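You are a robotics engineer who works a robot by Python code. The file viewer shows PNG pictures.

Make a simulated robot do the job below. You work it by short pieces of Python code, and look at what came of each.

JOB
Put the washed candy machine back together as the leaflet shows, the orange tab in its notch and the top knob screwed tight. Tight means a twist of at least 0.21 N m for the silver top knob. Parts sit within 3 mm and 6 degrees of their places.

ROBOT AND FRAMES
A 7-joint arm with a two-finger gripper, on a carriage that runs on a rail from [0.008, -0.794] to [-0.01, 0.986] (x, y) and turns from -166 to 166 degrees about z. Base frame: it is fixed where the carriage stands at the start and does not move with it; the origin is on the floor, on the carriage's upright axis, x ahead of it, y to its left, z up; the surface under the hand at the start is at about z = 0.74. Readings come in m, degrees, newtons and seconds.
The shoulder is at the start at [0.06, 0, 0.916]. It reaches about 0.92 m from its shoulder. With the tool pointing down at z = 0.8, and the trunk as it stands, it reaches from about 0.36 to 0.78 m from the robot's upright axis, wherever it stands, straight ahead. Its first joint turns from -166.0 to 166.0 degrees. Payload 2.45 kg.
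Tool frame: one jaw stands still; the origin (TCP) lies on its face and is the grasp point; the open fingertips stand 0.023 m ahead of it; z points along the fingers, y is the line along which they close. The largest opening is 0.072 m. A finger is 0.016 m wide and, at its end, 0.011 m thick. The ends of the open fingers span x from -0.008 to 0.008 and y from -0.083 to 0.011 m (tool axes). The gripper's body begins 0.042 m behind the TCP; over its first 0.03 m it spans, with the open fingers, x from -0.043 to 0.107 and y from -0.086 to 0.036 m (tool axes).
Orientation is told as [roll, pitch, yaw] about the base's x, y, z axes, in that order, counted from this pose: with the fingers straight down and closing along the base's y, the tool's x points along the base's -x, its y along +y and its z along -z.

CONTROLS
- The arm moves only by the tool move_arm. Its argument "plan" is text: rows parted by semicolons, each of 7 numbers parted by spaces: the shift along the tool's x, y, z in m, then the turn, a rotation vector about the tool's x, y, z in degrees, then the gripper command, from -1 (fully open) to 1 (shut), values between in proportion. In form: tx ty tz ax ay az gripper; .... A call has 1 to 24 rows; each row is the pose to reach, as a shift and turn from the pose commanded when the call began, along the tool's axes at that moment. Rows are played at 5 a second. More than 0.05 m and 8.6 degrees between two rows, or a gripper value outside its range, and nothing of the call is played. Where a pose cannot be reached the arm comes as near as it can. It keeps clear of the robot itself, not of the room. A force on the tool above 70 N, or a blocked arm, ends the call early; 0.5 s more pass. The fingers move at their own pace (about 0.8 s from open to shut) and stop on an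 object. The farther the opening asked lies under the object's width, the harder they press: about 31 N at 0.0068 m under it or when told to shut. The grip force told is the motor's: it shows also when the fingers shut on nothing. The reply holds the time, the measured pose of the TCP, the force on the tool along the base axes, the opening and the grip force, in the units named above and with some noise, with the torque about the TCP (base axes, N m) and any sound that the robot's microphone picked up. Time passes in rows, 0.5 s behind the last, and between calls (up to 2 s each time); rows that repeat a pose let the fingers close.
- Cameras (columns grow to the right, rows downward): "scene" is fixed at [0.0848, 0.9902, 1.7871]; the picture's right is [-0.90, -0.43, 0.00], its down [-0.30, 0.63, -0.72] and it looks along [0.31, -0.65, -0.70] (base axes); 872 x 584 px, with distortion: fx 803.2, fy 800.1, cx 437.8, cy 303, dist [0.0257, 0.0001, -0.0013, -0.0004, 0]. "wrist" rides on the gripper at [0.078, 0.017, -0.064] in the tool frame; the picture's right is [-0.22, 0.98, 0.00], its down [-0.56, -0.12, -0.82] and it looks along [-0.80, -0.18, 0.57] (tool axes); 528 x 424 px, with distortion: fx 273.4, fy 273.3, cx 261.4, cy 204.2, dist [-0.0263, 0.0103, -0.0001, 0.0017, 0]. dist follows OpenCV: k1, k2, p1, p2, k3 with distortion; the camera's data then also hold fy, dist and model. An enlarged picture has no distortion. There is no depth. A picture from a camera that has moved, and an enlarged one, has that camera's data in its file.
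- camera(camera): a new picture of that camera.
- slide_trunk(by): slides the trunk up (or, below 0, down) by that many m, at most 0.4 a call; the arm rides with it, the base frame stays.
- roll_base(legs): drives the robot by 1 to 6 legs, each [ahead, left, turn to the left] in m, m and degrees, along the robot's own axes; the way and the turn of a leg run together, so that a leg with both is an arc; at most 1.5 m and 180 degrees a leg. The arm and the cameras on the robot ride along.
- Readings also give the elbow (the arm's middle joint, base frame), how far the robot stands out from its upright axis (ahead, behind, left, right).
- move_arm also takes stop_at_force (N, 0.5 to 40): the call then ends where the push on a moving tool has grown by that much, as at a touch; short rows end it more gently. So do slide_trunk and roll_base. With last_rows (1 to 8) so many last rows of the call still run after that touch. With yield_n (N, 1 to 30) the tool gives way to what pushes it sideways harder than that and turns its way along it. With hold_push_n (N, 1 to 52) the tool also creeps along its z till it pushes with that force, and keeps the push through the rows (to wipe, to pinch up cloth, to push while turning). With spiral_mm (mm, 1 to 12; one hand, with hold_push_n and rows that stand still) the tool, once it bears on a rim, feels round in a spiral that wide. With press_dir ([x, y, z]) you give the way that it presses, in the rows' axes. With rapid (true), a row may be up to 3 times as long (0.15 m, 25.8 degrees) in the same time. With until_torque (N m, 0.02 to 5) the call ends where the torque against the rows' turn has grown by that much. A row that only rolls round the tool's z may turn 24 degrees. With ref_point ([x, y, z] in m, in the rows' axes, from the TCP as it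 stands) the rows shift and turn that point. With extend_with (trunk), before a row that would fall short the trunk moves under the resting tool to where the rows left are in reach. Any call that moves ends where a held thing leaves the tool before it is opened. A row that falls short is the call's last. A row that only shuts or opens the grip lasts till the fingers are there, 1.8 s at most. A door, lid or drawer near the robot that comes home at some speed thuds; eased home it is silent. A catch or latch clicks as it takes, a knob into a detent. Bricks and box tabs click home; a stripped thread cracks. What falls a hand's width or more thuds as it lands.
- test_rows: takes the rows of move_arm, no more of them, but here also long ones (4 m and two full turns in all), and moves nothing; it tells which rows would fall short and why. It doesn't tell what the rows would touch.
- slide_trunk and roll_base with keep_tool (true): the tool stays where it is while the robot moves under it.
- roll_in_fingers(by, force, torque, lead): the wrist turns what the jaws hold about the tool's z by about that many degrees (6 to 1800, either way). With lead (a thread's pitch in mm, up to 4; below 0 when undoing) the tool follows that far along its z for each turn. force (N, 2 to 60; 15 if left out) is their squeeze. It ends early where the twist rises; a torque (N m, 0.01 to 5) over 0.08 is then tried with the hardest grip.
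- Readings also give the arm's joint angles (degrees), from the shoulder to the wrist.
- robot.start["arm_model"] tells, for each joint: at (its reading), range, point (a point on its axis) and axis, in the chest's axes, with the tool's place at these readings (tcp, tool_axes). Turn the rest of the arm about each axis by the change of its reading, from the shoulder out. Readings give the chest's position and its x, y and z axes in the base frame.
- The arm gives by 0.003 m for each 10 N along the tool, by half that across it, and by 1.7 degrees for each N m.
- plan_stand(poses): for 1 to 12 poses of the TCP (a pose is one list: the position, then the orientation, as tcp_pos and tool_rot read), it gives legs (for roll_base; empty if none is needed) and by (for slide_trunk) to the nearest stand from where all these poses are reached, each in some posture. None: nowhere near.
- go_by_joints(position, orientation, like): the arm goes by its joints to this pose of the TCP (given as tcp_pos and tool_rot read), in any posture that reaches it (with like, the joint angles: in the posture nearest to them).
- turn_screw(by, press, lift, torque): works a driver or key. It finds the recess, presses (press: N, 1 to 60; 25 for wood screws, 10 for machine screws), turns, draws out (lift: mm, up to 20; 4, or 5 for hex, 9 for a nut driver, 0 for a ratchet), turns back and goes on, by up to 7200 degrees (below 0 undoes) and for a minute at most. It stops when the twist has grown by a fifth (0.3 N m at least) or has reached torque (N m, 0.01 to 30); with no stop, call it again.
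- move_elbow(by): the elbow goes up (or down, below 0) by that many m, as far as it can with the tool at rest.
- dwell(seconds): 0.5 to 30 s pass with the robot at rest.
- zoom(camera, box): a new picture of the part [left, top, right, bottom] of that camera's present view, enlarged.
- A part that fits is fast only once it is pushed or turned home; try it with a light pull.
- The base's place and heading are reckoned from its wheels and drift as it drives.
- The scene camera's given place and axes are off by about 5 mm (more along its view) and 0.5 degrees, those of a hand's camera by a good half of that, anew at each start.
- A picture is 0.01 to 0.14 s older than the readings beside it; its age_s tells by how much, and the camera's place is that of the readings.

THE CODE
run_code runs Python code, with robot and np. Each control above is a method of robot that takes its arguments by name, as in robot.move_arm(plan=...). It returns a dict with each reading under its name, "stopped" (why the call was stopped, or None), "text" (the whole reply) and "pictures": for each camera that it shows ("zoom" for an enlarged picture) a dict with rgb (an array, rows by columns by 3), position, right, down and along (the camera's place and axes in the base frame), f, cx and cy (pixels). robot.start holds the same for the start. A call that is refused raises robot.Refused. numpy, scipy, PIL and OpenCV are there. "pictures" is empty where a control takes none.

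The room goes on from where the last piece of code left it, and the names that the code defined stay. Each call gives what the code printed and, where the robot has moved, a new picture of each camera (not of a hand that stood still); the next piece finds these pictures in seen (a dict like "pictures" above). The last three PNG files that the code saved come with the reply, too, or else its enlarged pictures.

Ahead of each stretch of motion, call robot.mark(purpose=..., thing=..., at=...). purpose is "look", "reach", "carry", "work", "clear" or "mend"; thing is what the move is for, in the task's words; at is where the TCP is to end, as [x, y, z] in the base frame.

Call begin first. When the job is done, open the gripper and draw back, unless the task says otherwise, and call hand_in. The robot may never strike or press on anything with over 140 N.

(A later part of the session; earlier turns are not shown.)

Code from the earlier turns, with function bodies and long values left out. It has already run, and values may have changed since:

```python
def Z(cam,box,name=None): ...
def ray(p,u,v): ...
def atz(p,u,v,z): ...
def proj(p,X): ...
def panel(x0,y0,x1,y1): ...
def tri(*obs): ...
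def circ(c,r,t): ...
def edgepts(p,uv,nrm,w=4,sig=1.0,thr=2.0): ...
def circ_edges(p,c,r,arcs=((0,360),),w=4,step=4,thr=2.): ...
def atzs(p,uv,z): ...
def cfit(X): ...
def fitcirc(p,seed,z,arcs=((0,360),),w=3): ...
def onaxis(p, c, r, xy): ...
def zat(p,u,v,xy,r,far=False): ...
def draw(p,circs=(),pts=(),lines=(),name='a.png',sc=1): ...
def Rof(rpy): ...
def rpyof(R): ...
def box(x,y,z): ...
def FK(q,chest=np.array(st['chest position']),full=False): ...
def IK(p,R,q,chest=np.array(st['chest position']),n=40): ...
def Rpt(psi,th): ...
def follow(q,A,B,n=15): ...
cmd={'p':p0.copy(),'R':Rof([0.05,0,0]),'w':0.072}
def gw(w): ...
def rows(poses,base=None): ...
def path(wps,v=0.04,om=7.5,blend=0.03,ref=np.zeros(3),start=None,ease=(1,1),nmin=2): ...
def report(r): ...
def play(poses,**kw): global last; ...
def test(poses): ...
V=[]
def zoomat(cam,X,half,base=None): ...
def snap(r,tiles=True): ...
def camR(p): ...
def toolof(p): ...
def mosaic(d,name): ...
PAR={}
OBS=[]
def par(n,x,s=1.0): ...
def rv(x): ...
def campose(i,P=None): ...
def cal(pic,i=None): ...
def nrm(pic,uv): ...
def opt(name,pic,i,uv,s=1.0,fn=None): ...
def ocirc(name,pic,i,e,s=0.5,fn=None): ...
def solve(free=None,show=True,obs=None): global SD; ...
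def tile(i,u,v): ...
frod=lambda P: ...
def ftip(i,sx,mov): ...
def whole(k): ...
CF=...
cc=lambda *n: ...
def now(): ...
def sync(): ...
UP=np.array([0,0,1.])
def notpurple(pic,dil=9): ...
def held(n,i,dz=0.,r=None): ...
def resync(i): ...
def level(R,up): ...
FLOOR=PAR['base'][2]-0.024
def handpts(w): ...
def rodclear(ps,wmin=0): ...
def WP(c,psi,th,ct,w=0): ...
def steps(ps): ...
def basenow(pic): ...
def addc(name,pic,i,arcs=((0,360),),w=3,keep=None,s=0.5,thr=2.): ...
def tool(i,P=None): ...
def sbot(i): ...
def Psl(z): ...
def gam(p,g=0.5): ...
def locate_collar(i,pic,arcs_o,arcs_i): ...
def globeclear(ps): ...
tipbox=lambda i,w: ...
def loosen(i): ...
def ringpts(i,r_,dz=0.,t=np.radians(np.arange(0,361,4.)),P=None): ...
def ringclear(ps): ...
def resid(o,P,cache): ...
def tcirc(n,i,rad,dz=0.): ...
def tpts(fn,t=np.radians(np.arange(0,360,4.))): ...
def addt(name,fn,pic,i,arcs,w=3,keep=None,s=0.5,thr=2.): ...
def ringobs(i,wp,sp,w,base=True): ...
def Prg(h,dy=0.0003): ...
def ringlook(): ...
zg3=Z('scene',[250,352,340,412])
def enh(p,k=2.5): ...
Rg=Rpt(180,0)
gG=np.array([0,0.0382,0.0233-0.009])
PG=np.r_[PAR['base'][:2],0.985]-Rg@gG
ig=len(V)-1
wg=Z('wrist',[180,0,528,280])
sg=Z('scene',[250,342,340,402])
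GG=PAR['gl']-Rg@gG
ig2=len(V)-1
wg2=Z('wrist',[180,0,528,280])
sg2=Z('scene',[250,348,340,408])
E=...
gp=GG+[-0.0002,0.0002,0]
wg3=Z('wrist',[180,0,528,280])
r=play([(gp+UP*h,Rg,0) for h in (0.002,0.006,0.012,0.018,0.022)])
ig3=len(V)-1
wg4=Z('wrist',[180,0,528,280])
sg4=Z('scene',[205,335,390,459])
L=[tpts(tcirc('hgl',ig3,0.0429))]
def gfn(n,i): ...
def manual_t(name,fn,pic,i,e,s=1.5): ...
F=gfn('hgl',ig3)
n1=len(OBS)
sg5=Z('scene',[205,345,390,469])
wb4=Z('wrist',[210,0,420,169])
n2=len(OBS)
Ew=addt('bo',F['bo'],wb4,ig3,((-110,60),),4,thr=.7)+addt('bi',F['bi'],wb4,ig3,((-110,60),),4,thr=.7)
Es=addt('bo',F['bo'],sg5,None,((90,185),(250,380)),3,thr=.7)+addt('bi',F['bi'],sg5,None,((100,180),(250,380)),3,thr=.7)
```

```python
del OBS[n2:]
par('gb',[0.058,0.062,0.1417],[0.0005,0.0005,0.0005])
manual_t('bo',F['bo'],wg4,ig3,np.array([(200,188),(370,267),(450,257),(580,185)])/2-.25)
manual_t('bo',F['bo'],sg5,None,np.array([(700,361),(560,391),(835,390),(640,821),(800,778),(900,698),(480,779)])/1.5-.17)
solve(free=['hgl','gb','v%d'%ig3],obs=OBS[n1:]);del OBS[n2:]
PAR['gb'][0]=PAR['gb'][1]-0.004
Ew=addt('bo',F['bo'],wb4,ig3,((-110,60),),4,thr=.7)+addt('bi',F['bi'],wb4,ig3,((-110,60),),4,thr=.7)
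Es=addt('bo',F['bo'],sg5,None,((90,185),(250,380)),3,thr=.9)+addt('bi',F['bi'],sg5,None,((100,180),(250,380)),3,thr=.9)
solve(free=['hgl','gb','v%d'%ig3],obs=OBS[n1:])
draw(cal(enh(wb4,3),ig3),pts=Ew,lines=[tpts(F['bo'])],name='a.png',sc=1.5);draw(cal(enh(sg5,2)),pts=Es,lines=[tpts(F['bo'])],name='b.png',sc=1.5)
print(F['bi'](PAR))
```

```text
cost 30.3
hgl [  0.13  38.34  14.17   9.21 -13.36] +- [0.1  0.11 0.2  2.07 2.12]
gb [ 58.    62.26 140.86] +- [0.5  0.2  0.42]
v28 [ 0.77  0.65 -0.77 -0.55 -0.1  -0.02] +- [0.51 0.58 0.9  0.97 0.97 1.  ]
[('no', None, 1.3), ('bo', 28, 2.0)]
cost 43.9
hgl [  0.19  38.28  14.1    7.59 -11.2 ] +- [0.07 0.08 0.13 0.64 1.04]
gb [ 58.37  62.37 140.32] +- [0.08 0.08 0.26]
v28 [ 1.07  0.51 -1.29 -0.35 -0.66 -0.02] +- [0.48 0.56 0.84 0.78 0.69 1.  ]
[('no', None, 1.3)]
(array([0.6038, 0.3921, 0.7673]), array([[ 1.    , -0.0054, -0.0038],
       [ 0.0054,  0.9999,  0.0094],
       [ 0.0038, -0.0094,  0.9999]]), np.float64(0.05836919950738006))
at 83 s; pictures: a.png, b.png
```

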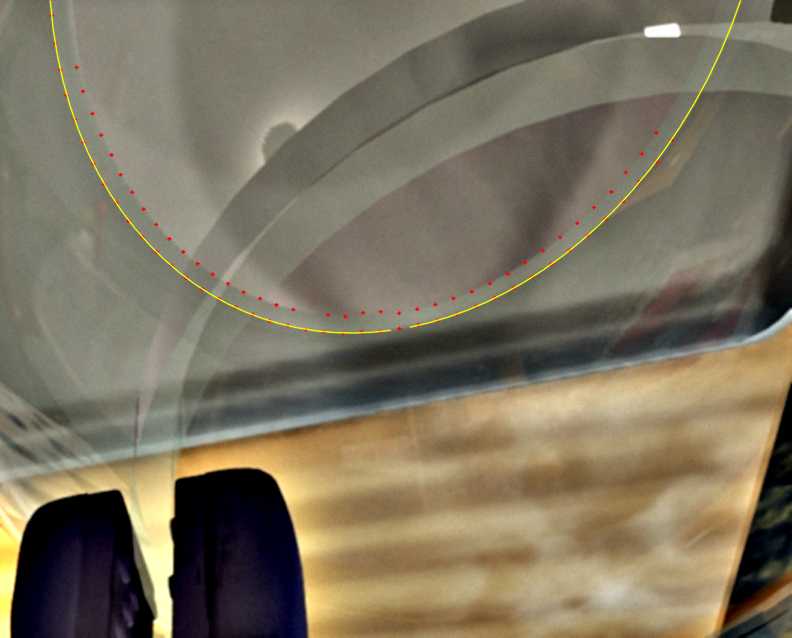

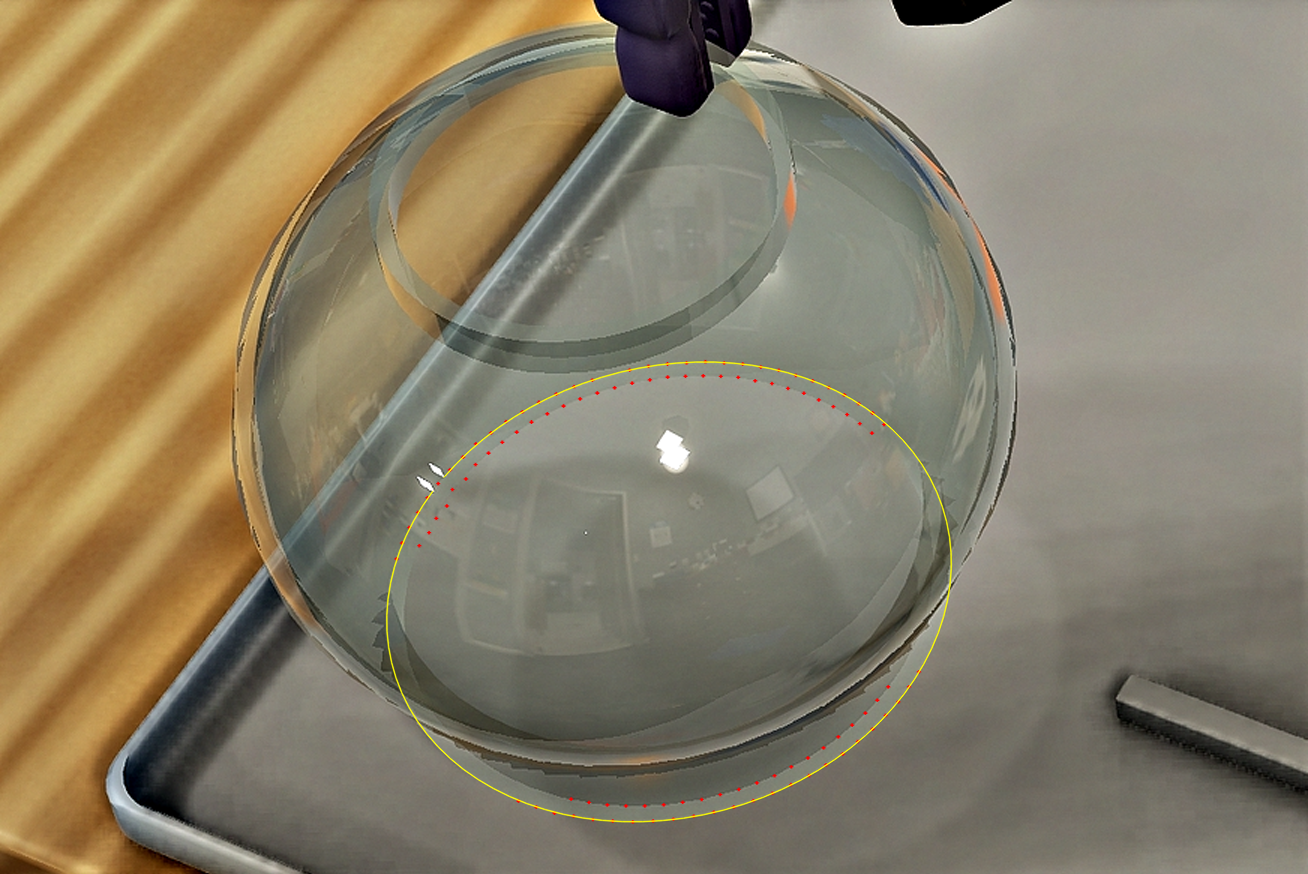

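```python
def gtool(n):
    h=PAR[n];dn=rv([h[3],h[4],0])@[0,0,1.];return h[:3]+dn*PAR['gb'][2],-dn
bG,upG=gtool('hgl')
cmd['p']=(cmd['p']+tool(ig3)[0])/2
Rg2=level(Rg,upG)
def Pgl(z,R=None): return np.r_[PAR['base'][:2],z]-(Rg2 if R is None else R)@bG
T_=Pgl(PAR['rodz'][0]+0.016)
ps=path([(cmd['p']+[-0.003,-0.015,0.06],Rg2,0),(T_+[0,0.13,0.002],Rg2,0),(T_,Rg2,0)],v=0.03,blend=0.04);print(steps(ps),T_)
tx=robot.test_rows(plan=rows(ps))['text'];print(tx)
q=np.array(last['joint angles'])
for p,R,w in ps:q,e=IK(p,R,q)
print(q,e)
assert 'every row' in tx and len(ps)<=24
r=play(ps);d=snap(r,False);ig4=len(V)-1;loosen(ig4);F=gfn('hgl',ig4)
wg5=Z('wrist',[180,0,528,280]);sg6=Z('scene',[360,40,540,160])
draw(cal(enh(wg5,2),ig4),pts=proj(cal(wg5,ig4),np.vstack([tpts(F['no']),tpts(F['bo'])])),name='a.png',sc=2)
draw(cal(gam(sg6,.7)),pts=proj(cal(sg6),tpts(F['bo'])),name='b.png');print(F['bo'](PAR)[0]-frod(PAR))
```

```text
(22, np.float64(0.029717246914993483), np.float64(0.2662401484779541)) [ 0.5709 -0.1374  1.1926]
every row is in reach
[ 18.9728  28.9391   8.4534  46.1752 -53.7726 134.2347 -62.4258] 1.5638323694051487e-05
t 88.1 stop None | tcp [0.5751, -0.1369, 1.1921] [0.4, 0.7, 0.3] | F [-0.1, -0.4, -3.5] T [-0.09, 0.01, -0.01] | w 0.0048 29.4 | q [17.9, 29.7, 6.3, 44.9, -53.5, 135.3, -64.0]
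    {"joints allow a turn about the tool's z of": [280.0, -110.0]}
    meas-cmd mm [ 4.22  0.54 -0.48] deg [-0.03  0.06  0.3 ]
view 29 cam in tool [ 0.0774  0.0172 -0.0652] in cmd [ 0.0732  0.0173 -0.0649]
[0.0045 0.0004 0.0164]
at 88 s; pictures: scene, wrist, a.png, b.png
```

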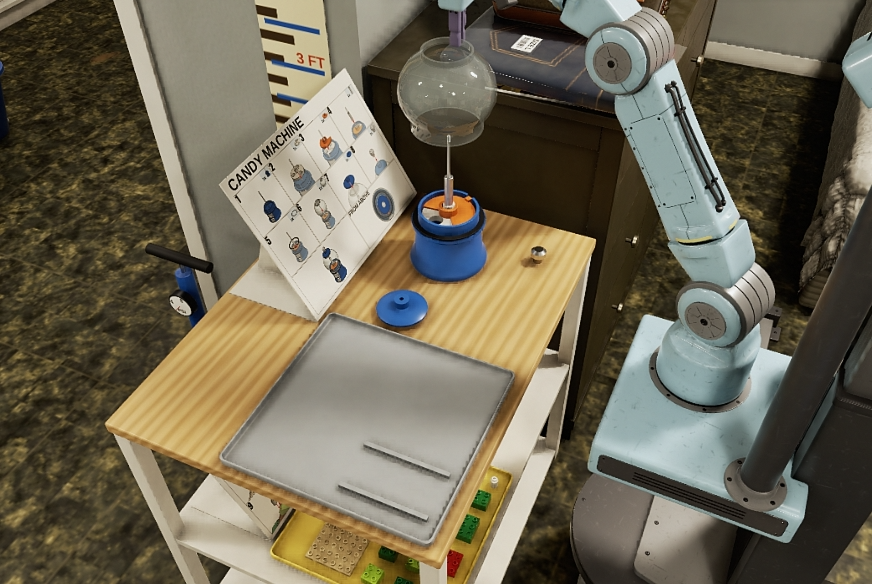

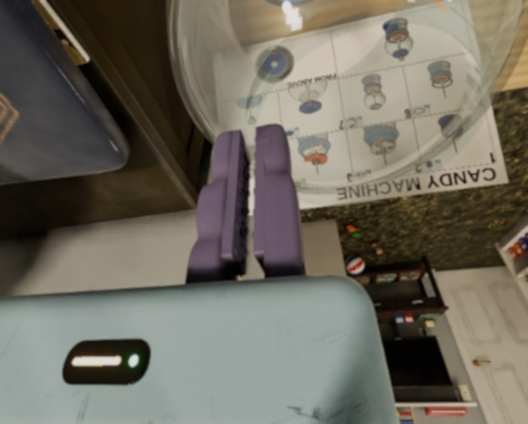

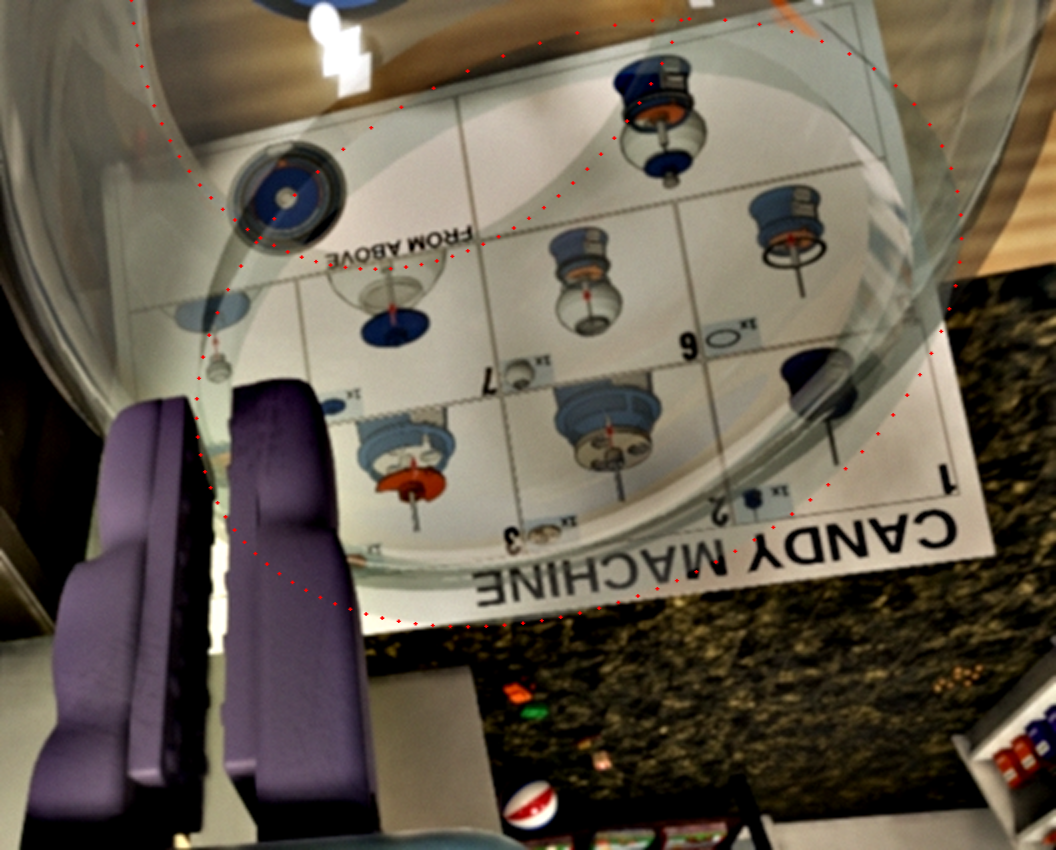

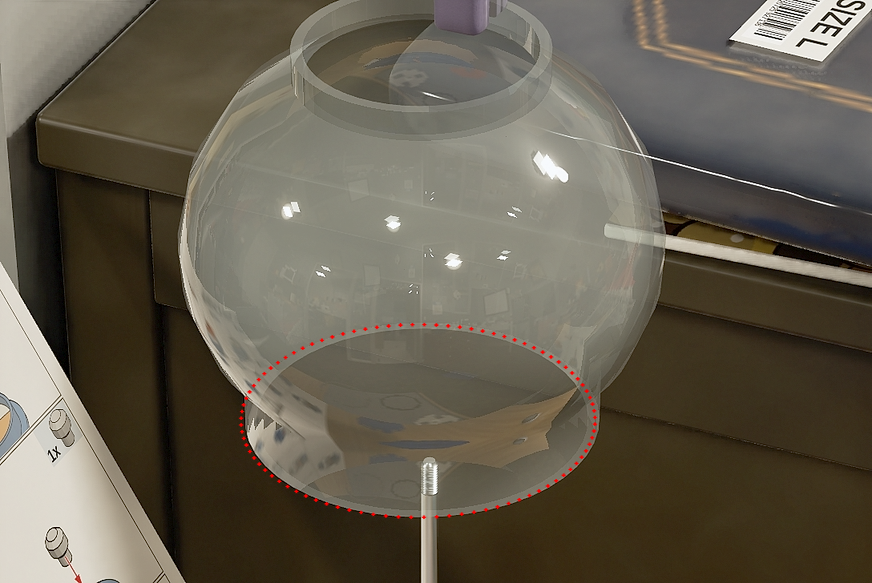

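```python
cmd['p']=cmd['p']+[0.002,0.0003,0]
r=play(path([(Pgl(PAR['base'][2]+0.006),Rg2,0)],v=0.026))
def globelook():
    snap(last,False);i=len(V)-1;loosen(i);F=gfn('hgl',i)
    wp=Z('wrist',[180,0,528,280]);sp=zoomat('scene',PAR['base'],40);sn=zoomat('scene',F['no'](PAR)[0],33);n1=len(OBS)
    for w in (7,3):
        del OBS[n1:];En=addt('no',F['no'],sn,None,((20,200),),w,thr=1)+addt('ni',F['ni'],sn,None,((20,200),),w,thr=1)
        if w==3:Es=addt('bo',F['bo'],sp,None,((50,180),),w,thr=1);Ew=addc('co',wp,i,((-90,50),),4,thr=1)
        solve(free=['v%d'%i],obs=OBS[n1:],show=(w==3))
    C,Rc,_=F['bo'](PAR);print('globe-collar',(C-PAR['base'])*1e3,'normal',Rc[:,2])
    draw(cal(enh(wp,1.5),i),cc('co')+[(frod(PAR),0.002)],Ew,lines=[tpts(F['bi'])],name='a.png',sc=2);draw(cal(gam(sp,.8)),cc('co'),Es,name='b.png',sc=1.5);draw(cal(sn),pts=En,name='c.png');return i,wp,sp,n1
i,wp,sp,n1=globelook()
```

```text
t 90.4 stop None | tcp [0.5708, -0.1359, 1.0234] [0.4, 0.7, 0.3] | F [-0.3, 1.0, -1.9] T [-0.13, -0.03, 0.04] | w 0.0048 29.8 | q [22.7, 26.1, 11.5, 81.7, -30.5, 87.5, -36.7]
    {"joints allow a turn about the tool's z of": [310.0, -150.0]}
    meas-cmd mm [-0.08  1.54 -1.39] deg [-0.03  0.06  0.3 ]
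view 30 cam in tool [ 0.0779  0.017  -0.0651] in cmd [ 0.078   0.0181 -0.0638]
cost 12.0
cost 41.7
v30 [-0.5   0.44 -0.44 -1.3  -2.23  0.  ] +- [0.14 0.27 0.25 0.94 0.51 1.  ]
[('bo', None, 1.1), ('co', 30, 1.5)]
globe-collar [-0.2553  1.8907  5.0424] normal [-0.0018 -0.0012  1.    ]
at 90 s; pictures: scene, wrist, a.png, b.png, c.png
```

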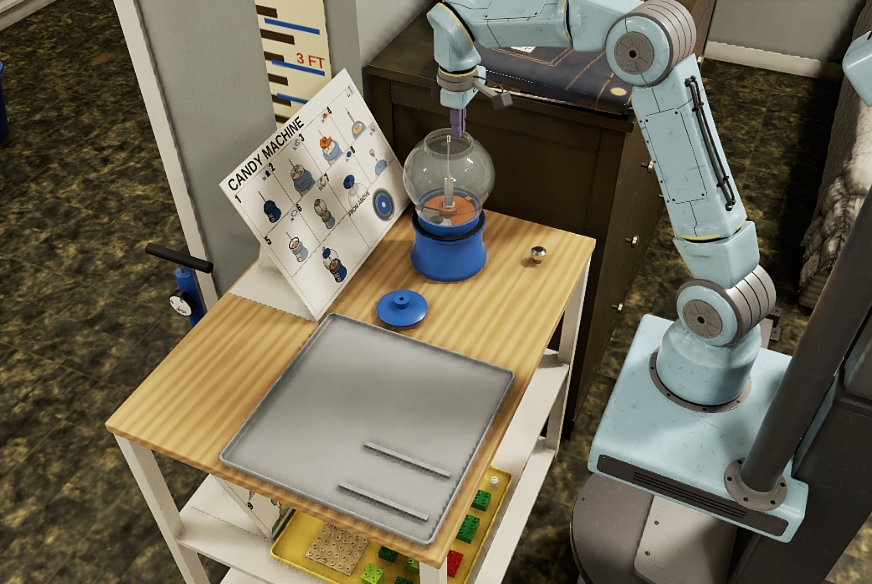

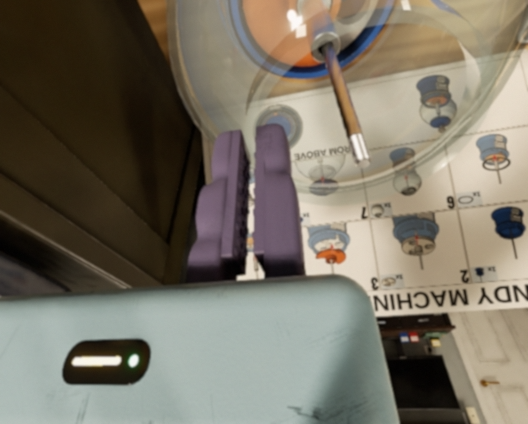

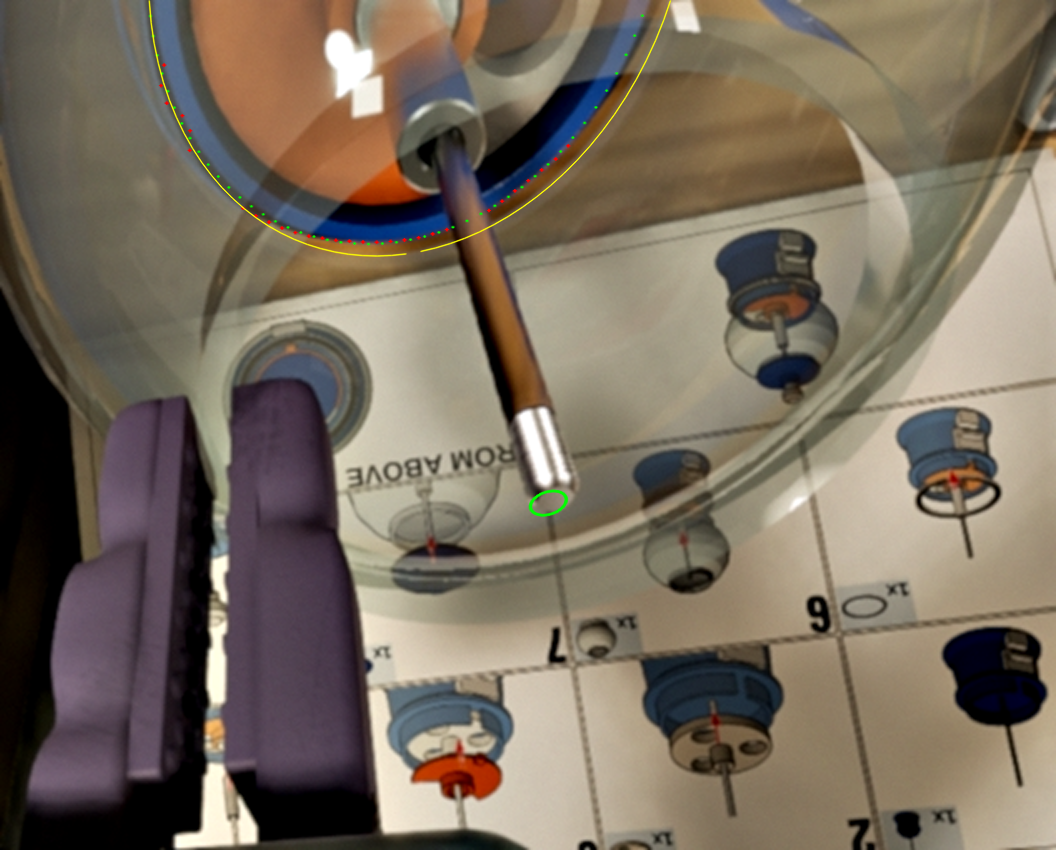

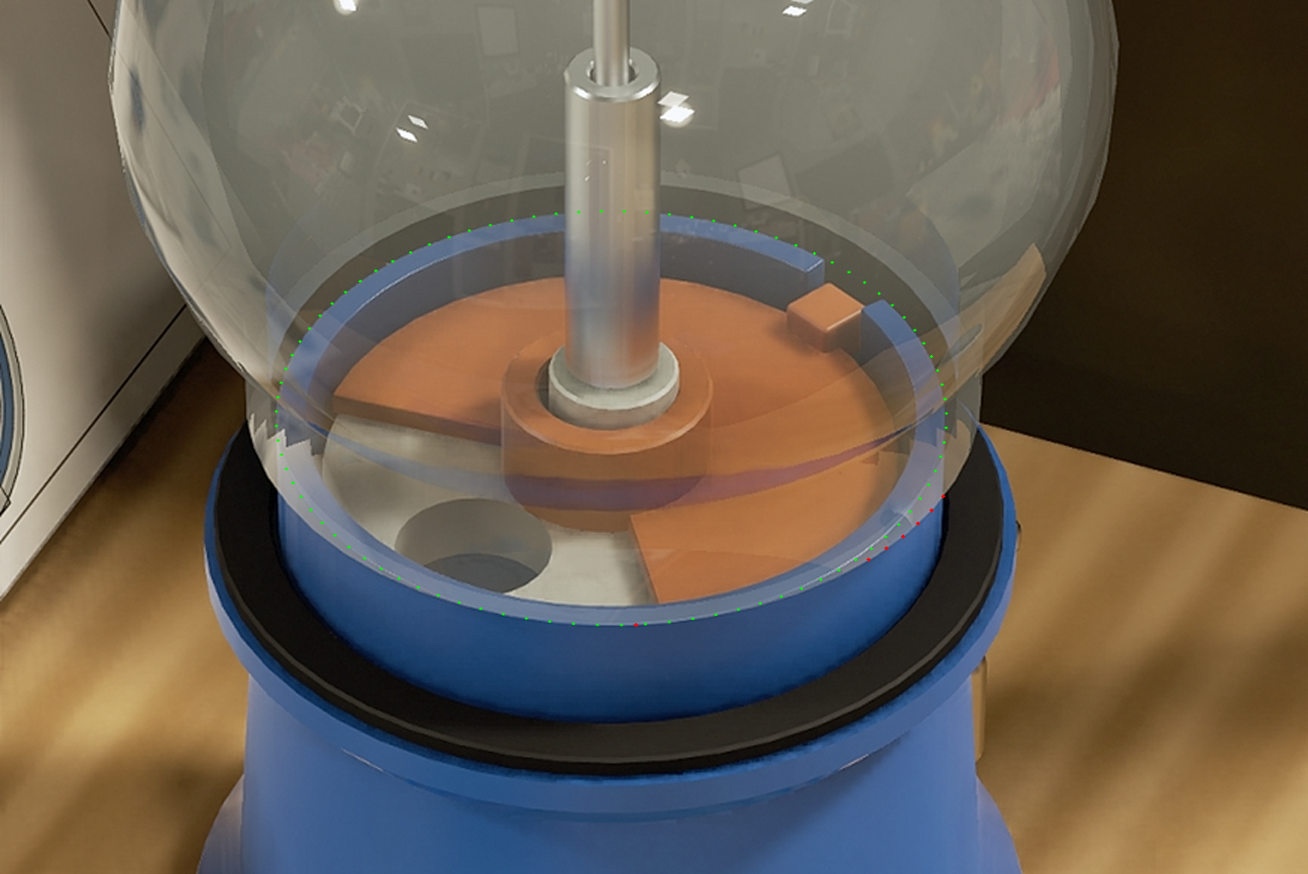

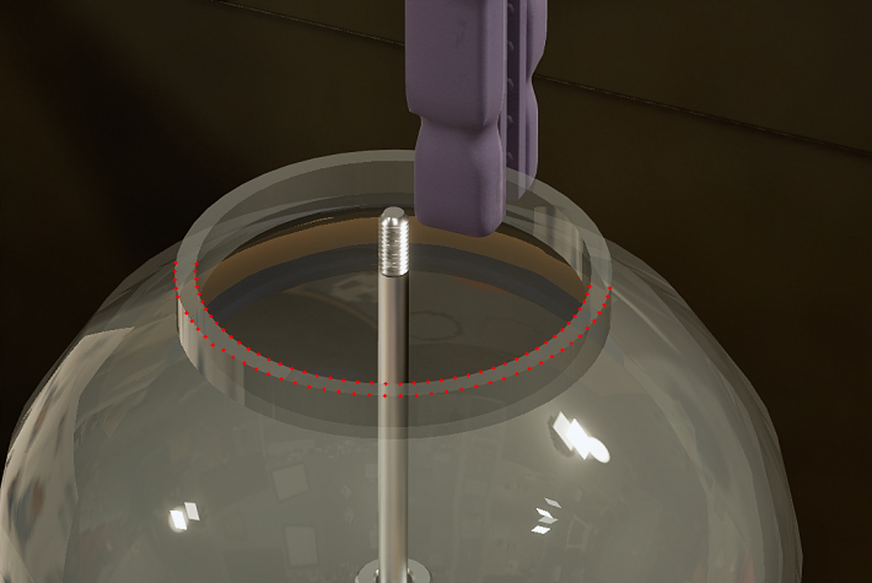

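```python
F=gfn('hgl',i)
OBS[n1:]=[o for o in OBS[n1:] if o['n'] not in('bo','co')]
tt=zoomat('wrist',frod(PAR),36);wq=Z('wrist',[210,0,420,169])
opt('rodtop',wp,i,(552/2-.25,500/2-.25),1,frod)
solve(free=['v%d'%i],obs=OBS[n1:])
Es=addt('bo',F['bo'],sp,None,((215,275),(300,360)),5,thr=.7)+addt('bi',F['bi'],sp,None,((215,275),(300,360)),5,thr=.7)
Ew=addc('co',wq,i,((-50,60),),4,thr=1)+addt('bi',F['bi'],wq,i,((-30,70),),4,thr=.7)
solve(free=['v%d'%i],obs=OBS[n1:])
C,Rc,_=F['bo'](PAR);print('globe-collar',(C-PAR['base'])*1e3,'normal',Rc[:,2])
draw(cal(enh(wq,1.5),i),cc('co'),Ew,lines=[tpts(F['bi'])],name='a.png',sc=2);draw(cal(enh(sp,1.5)),pts=Es,lines=[tpts(F['bo'])],name='b.png',sc=1.5);draw(cal(tt,i),[(frod(PAR),0.002)],name='c.png');
```

```text
cost 4.8
v30 [-0.38  0.07 -0.83 -0.42  0.21  0.02] +- [0.1  0.18 0.15 0.97 0.95 1.  ]
[('rodtop', 30, 1.4)]
cost 157.7
v30 [-0.35  0.03 -0.76 -1.29 -2.35 -0.01] +- [0.08 0.13 0.11 0.53 0.35 1.  ]
[('rodtop', 30, 1.2), ('bo', None, 2.6), ('bi', None, 2.9), ('co', 30, 1.4), ('bi', 30, 2.0)]
globe-collar [-0.0822  1.483   4.7183] normal [-0.002  -0.0012  1.    ]
at 90 s; pictures: a.png, b.png, c.png
```

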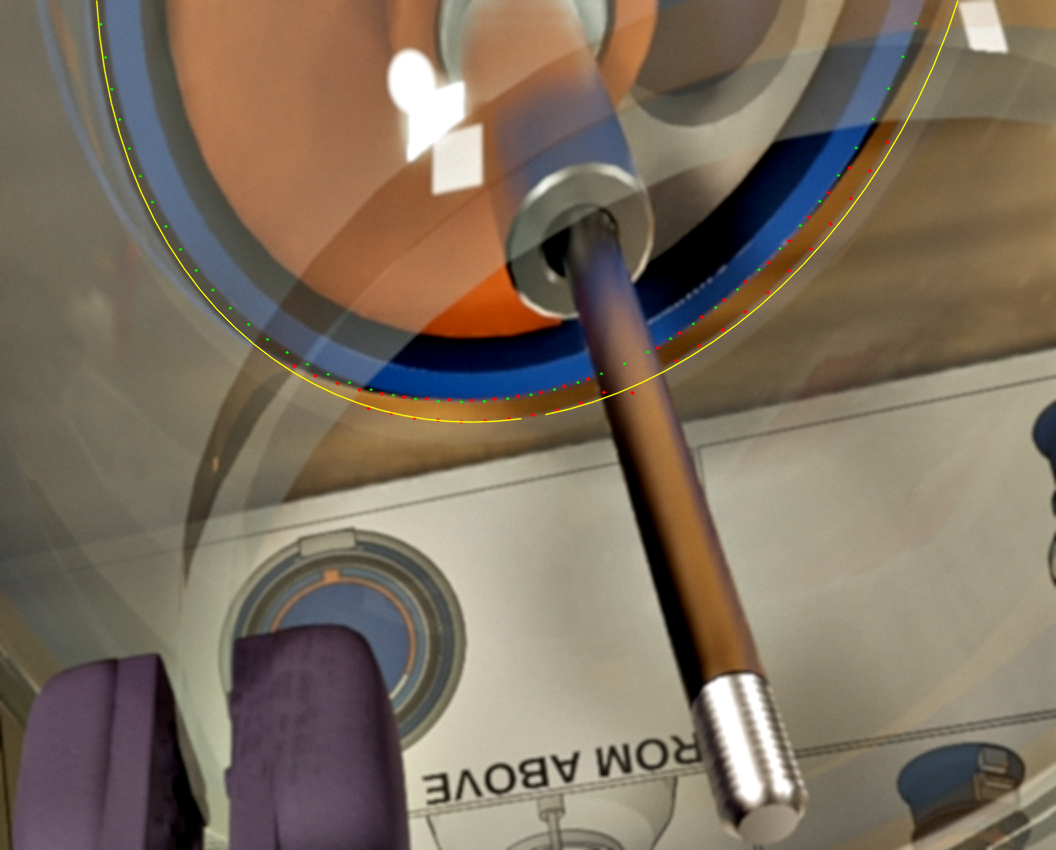

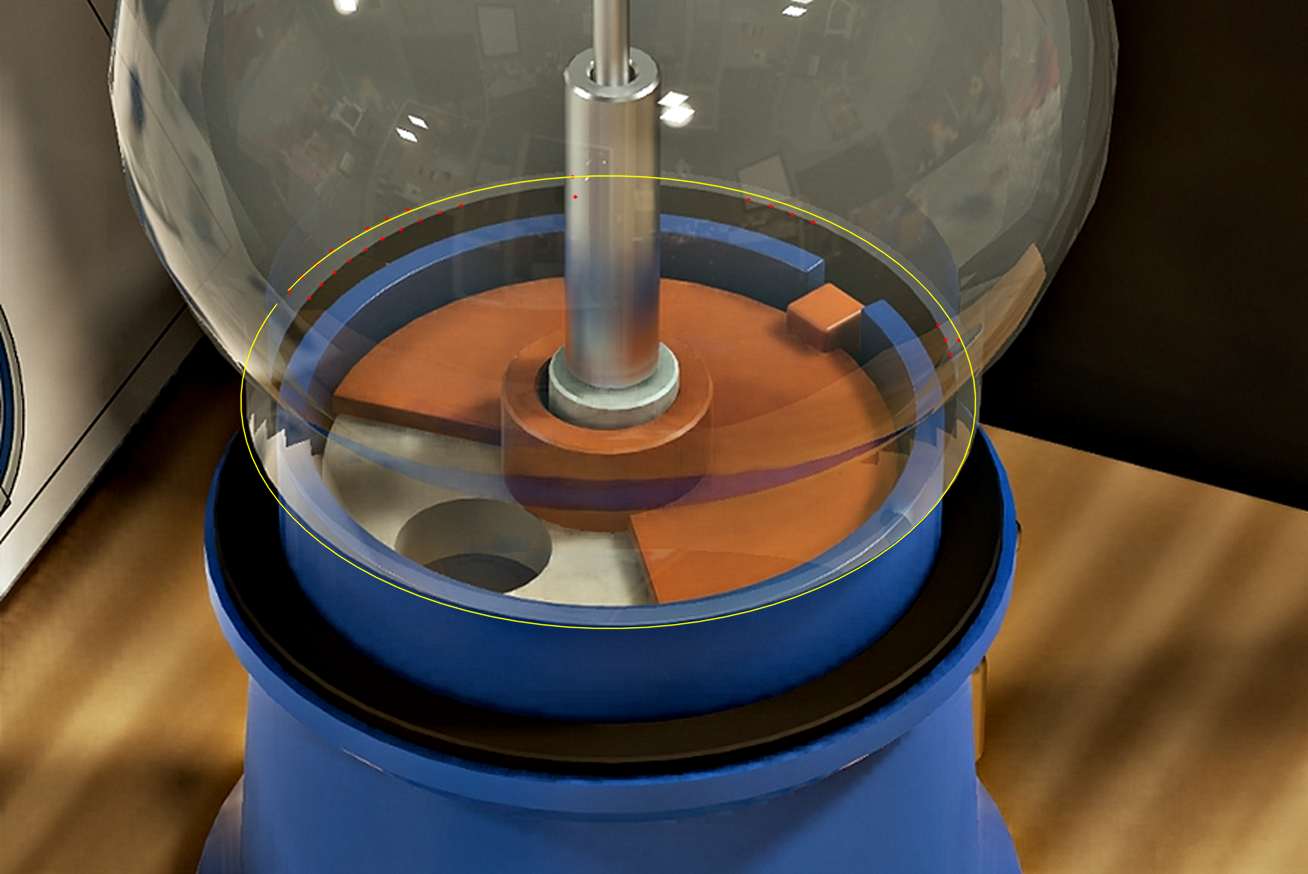

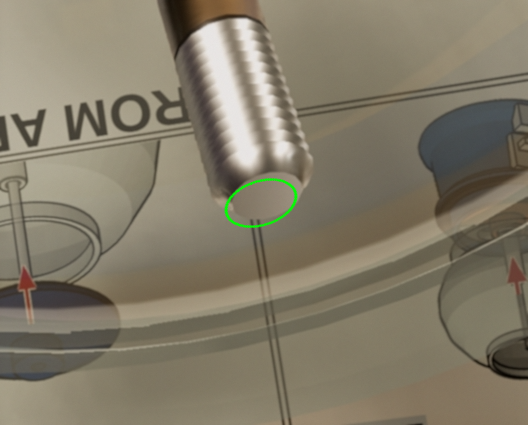

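```python
par('hg2',PAR['hgl'],[2e-4,2e-4,2e-4,.02,.02]);F=gfn('hg2',i)
for o in OBS[n1:]:
    if o['n'] in F:o['fn']=F[o['n']]
manual_t('bo',F['bo'],sp,None,np.array([(246,398),(982,398),(612,623)])/1.5-.17,1)
solve(free=['v%d'%i,'hg2'],obs=OBS[n1:])
C,Rc,_=F['bo'](PAR);print('globe-collar',(C-PAR['base'])*1e3,'normal',Rc[:,2])
assert np.hypot(*(C-PAR['base'])[:2])<0.0016
resync(i);bG,upG=gtool('hg2');Rg3=level(cmd['R'],upG)
SEAT=FLOOR+0.003;off=np.r_[(C-PAR['base'])[:2]*0.3,0]
r=play([(Pgl(SEAT+h,Rg3)+off,Rg3,0) for h in (0.025,0.023,0.021,0.018,0.014,0.010,0.006,0.003,0.001,0,-0.001,-0.002,-0.003)],stop_at_force=5)
print((np.array(r['tcp_pos'])-Pgl(SEAT,Rg3))*1e3,(now()[0]-Pgl(SEAT,Rg3))*1e3)
sp=zoomat('scene',PAR['base'],40);sn=zoomat('scene',frod(PAR)-UP*0.03,33)
draw(cal(gam(sp,.8)),[(np.r_[PAR['base'][:2],SEAT],0.0625)],name='a.png',sc=1.5);draw(cal(sn),[(np.r_[PAR['base'][:2],SEAT+0.14],0.043)],name='b.png');
```

```text
cost 139.4
v30 [-0.08 -0.1  -0.75  0.01 -0.65 -0.  ] +- [0.18 0.15 0.21 0.74 0.74 1.  ]
hg2 [  0.4   38.14  14.25  12.43 -11.85] +- [0.15 0.15 0.17 0.88 0.8 ]
[('bo', None, 3.8), ('bi', None, 2.2), ('co', 30, 1.4), ('bi', 30, 1.0), ('bo', None, 2.6)]
globe-collar [-0.1843  0.7333  4.6229] normal [-0.0009  0.0024  1.    ]
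t 93.4 stop stopped in row 13: the force on the tool changed by as much as was asked; the commanded pose now lies on the row's line, as far along as the tool got | tcp [0.5729, -0.1393, 0.9978] [0.9, 0.9, 0.4] | F [0.1, -0.5, -1.8] T [-0.1, -0.04, -0.01] | w 0.0048 29.4 | q [22.9, 27.3, 11.4, 84.2, -28.8, 83.1, -35.1]
    {"joints allow a turn about the tool's z of": [310.0, -150.0], 'stopped in row 13': "the force on the tool changed by as much as was asked; the commanded pose now lies on the row's line, as far along as the tool got"}
time: 93.4
tcp_pos: [0.5729, -0.1393, 0.9978]
tool_rot: [0.9, 0.9, 0.4]
wrist_force: [0.1, -0.5, -1.8]
wrist_torque: [-0.1, -0.04, -0.01]
width: 0.0048
gripper_force: 29.4
joint angles: [22.9, 27.3, 11.4, 84.2, -28.8, 83.1, -35.1]
elbow: [0.2646, -0.0779, 1.2593]
joints allow a turn about the tool's z of: [310.0, -150.0]
trunk travel left (down, up): [-0.4, 0.19]
robot x, y, heading: [0.0003, 0.0017, -0.1]
stands out: [0.638, 0.228, 1.198, 1.005]
chest position: [0.0007, -0.0012, 0.9178]
chest axes: [[1.0, 0.0, -0.0001], [0.0, 1.0, 0.0], [0.0001, 0.0, 1.0]]
stopped in row 13: the force on the tool changed by as much as was asked; the commanded pose now lies on the row's line, as far along as the tool got
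[ 1.6206 -1.9356  0.2584] [ 0.3917 -1.4972  1.147 ]
at 93 s; pictures: scene, wrist, a.png, b.png
```

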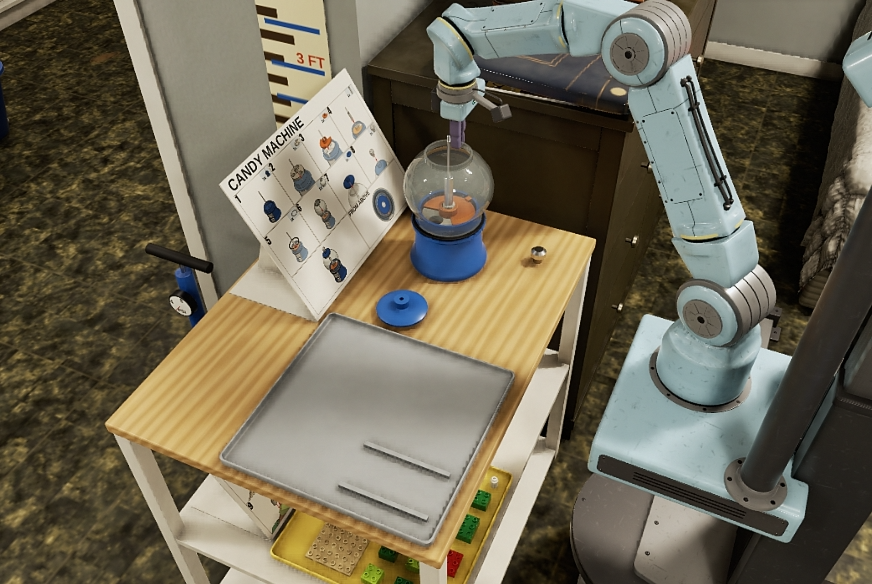

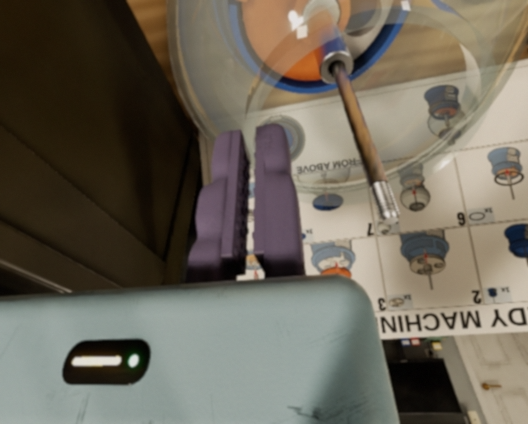

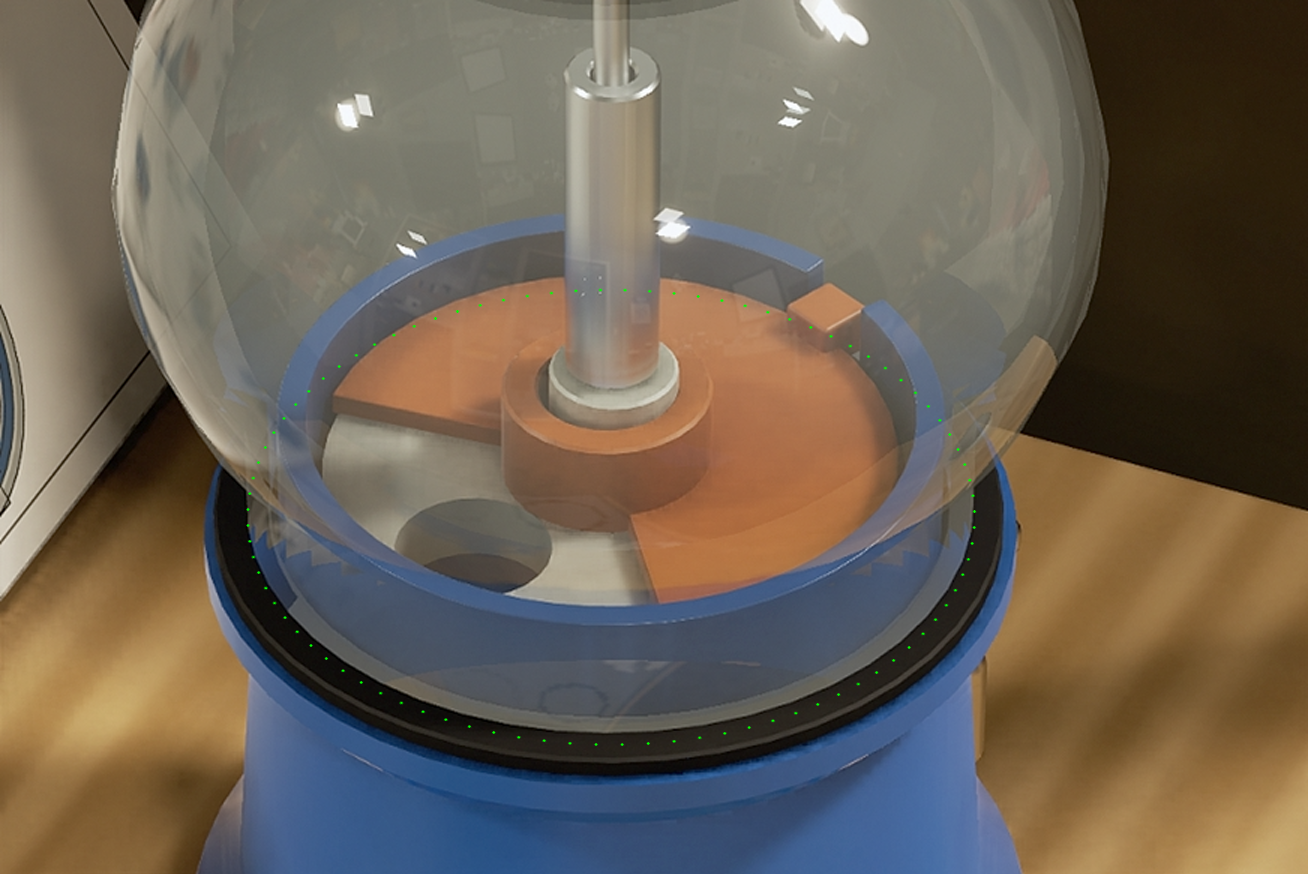

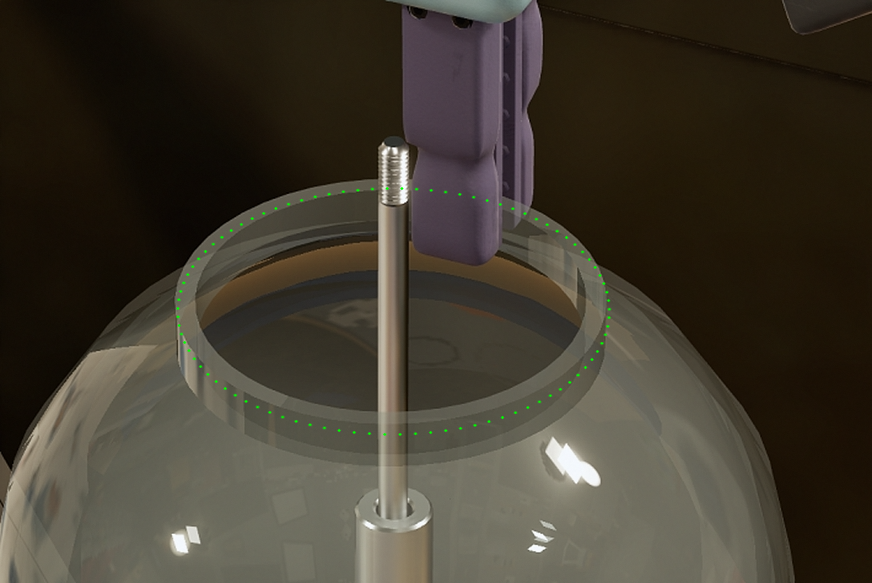

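```python
cmd['p']=(cmd['p']+now()[0])/2
pc,Rc=cmd['p'].copy(),cmd['R'].copy()
robot.mark(purpose='clear',thing='clear globe',at=list(pc+[0,0.003,0.002]))
pa=pc+[0,0.003,0.001]
r=play([(pc-UP*0.0006,Rc,0.016),(pa,Rc,0.018)])
sp=zoomat('scene',PAR['base'],40);sn=zoomat('scene',frod(PAR)-UP*0.03,33)
cn=fitcirc(cal(sn),proj(cal(sn),circ(np.r_[PAR['base'][:2]-[0,0.001],SEAT+0.14],0.043,np.radians([0.,90,180,270]))),SEAT+0.14,arcs=((20,200),),w=5);print('neck',(cn[0]-PAR['base'])*1e3,cn[1],cn[3])
draw(cal(gam(sp,.8)),[(np.r_[PAR['base'][:2],SEAT],0.0625)],name='c.png')
assert np.hypot(*(cn[0]-PAR['base'])[:2])<0.003
solve(free=['lid'],obs=[o for o in OBS if o['n']=='lid'])
Rl=Rpt(180,0);gL=np.array([0,-0.014,0.0233-0.011]);GL=PAR['lid']-Rl@gL
GC=np.r_[PAR['base'][:2],0.914]
ps=path([(pa+[0,0.002,0.075],Rl,0.022),(np.array([0.578,0.03,1.07]),Rl,0.036),(GL+[0,0.04,0.19],Rl,0.042),(GL+[0,0.03,0.08],Rl,0.042),(GL+[0,0.006,0.024],Rl,0.042)],v=0.038,blend=0.022)
print(steps(ps),rodclear(ps),globeclear(ps+[(GL,Rl,0.04)]));test(ps)
assert rodclear(ps).min()>12
robot.mark(purpose='reach',thing='blue lid',at=list(GL))
r=play(ps);d=snap(r,False);il=len(V)-1;loosen(il)
CF['lo']=lambda P:np.r_[P['lid'],0.014];CF['lh']=lambda P:np.r_[P['lid'],0.00375];CF['lr']=lambda P:np.r_[P['lid']-UP*0.022,0.047]
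wl=Z('wrist',[120,0,370,200]);sl=zoomat('scene',PAR['lid'],36)
draw(cal(wl,il),cc('lo','lh','lr'),name='a.png',sc=2);draw(cal(sl),cc('lo','lr'),lines=tipbox(il,r['width']+0.001),name='b.png');
```

```text
t 94.7 stop None | tcp [0.5726, -0.1358, 0.9986] [0.9, 0.9, 0.4] | F [0.3, -0.9, 0.7] T [0.01, -0.01, -0.03] | w 0.0189 0.1 | q [22.6, 27.2, 11.5, 84.4, -28.8, 82.9, -34.7]
    {"joints allow a turn about the tool's z of": [310.0, -150.0]}
    meas-cmd mm [ 0.31  0.28 -0.64] deg [0. 0. 0.]
neck [  1.145   -2.8112 118.7811] 0.04304250650300325 3.250297723211143e-05
Traceback (most recent call last):
  File "code62", line 10, in <module>
    assert np.hypot(*(cn[0]-PAR['base'])[:2])<0.003
           ^^^^^^^^^^^^^^^^^^^^^^^^^^^^^^^^^^^^^^^^
AssertionError
at 95 s; pictures: scene, wrist, c.png
```

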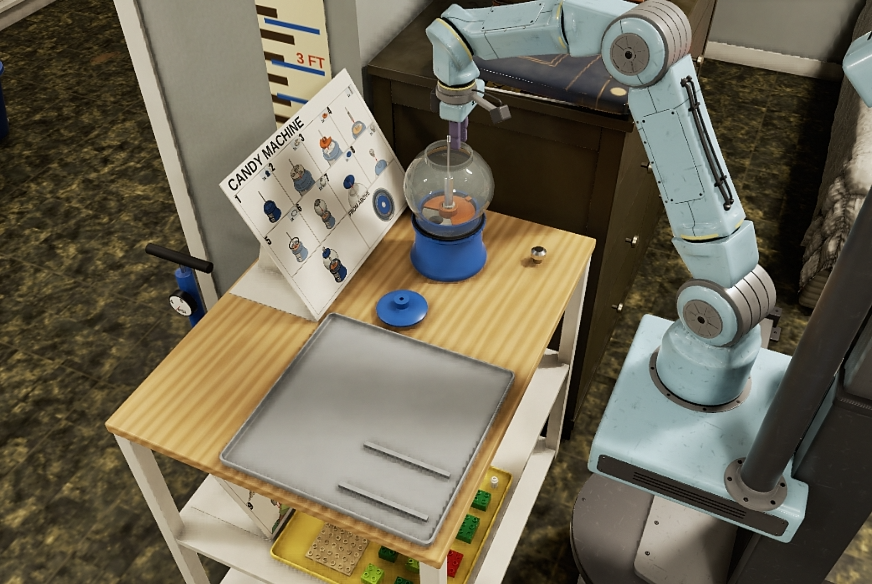

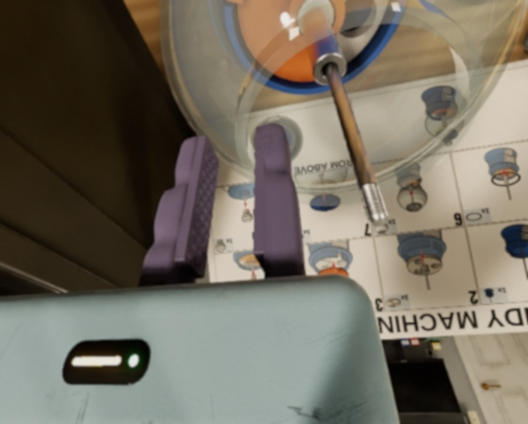

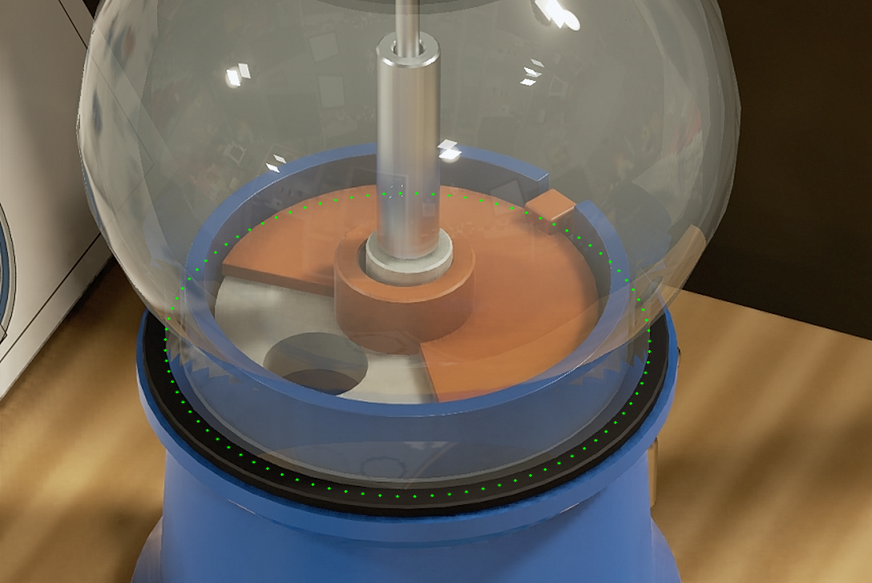

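```python
d=snap(last,False);j=len(V)-1;loosen(j);n1=len(OBS)
wp=Z('wrist',[180,0,528,280]);wq=Z('wrist',[210,0,420,169]);tt=zoomat('wrist',frod(PAR),36)
par('gs',np.r_[PAR['base'][:2]+[0.0005,-0.0015],SEAT+0.141])
CF['sno']=lambda P:np.r_[P['gs'],0.0429];CF['sni']=lambda P:np.r_[P['gs'],0.0389];CF['sbo']=lambda P:np.r_[P['gs']-UP*0.1403,0.0624];CF['sbi']=lambda P:np.r_[P['gs']-UP*0.1403,0.0584]
addc('sno',sn,None,((20,200),),4);addc('sni',sn,None,((20,200),),4)
draw(cal(tt,j),[(frod(PAR),0.002)],name='c.png');draw(cal(enh(wp,2),j),cc('sno','sni','co'),name='a.png',sc=2);draw(cal(gam(sp,.7)),cc('sbo'),name='b.png',sc=1.5);
```

```text
view 31 cam in tool [ 0.078   0.0175 -0.0647] in cmd [ 0.0777  0.0177 -0.0641]
at 95 s; pictures: c.png, a.png, b.png
```

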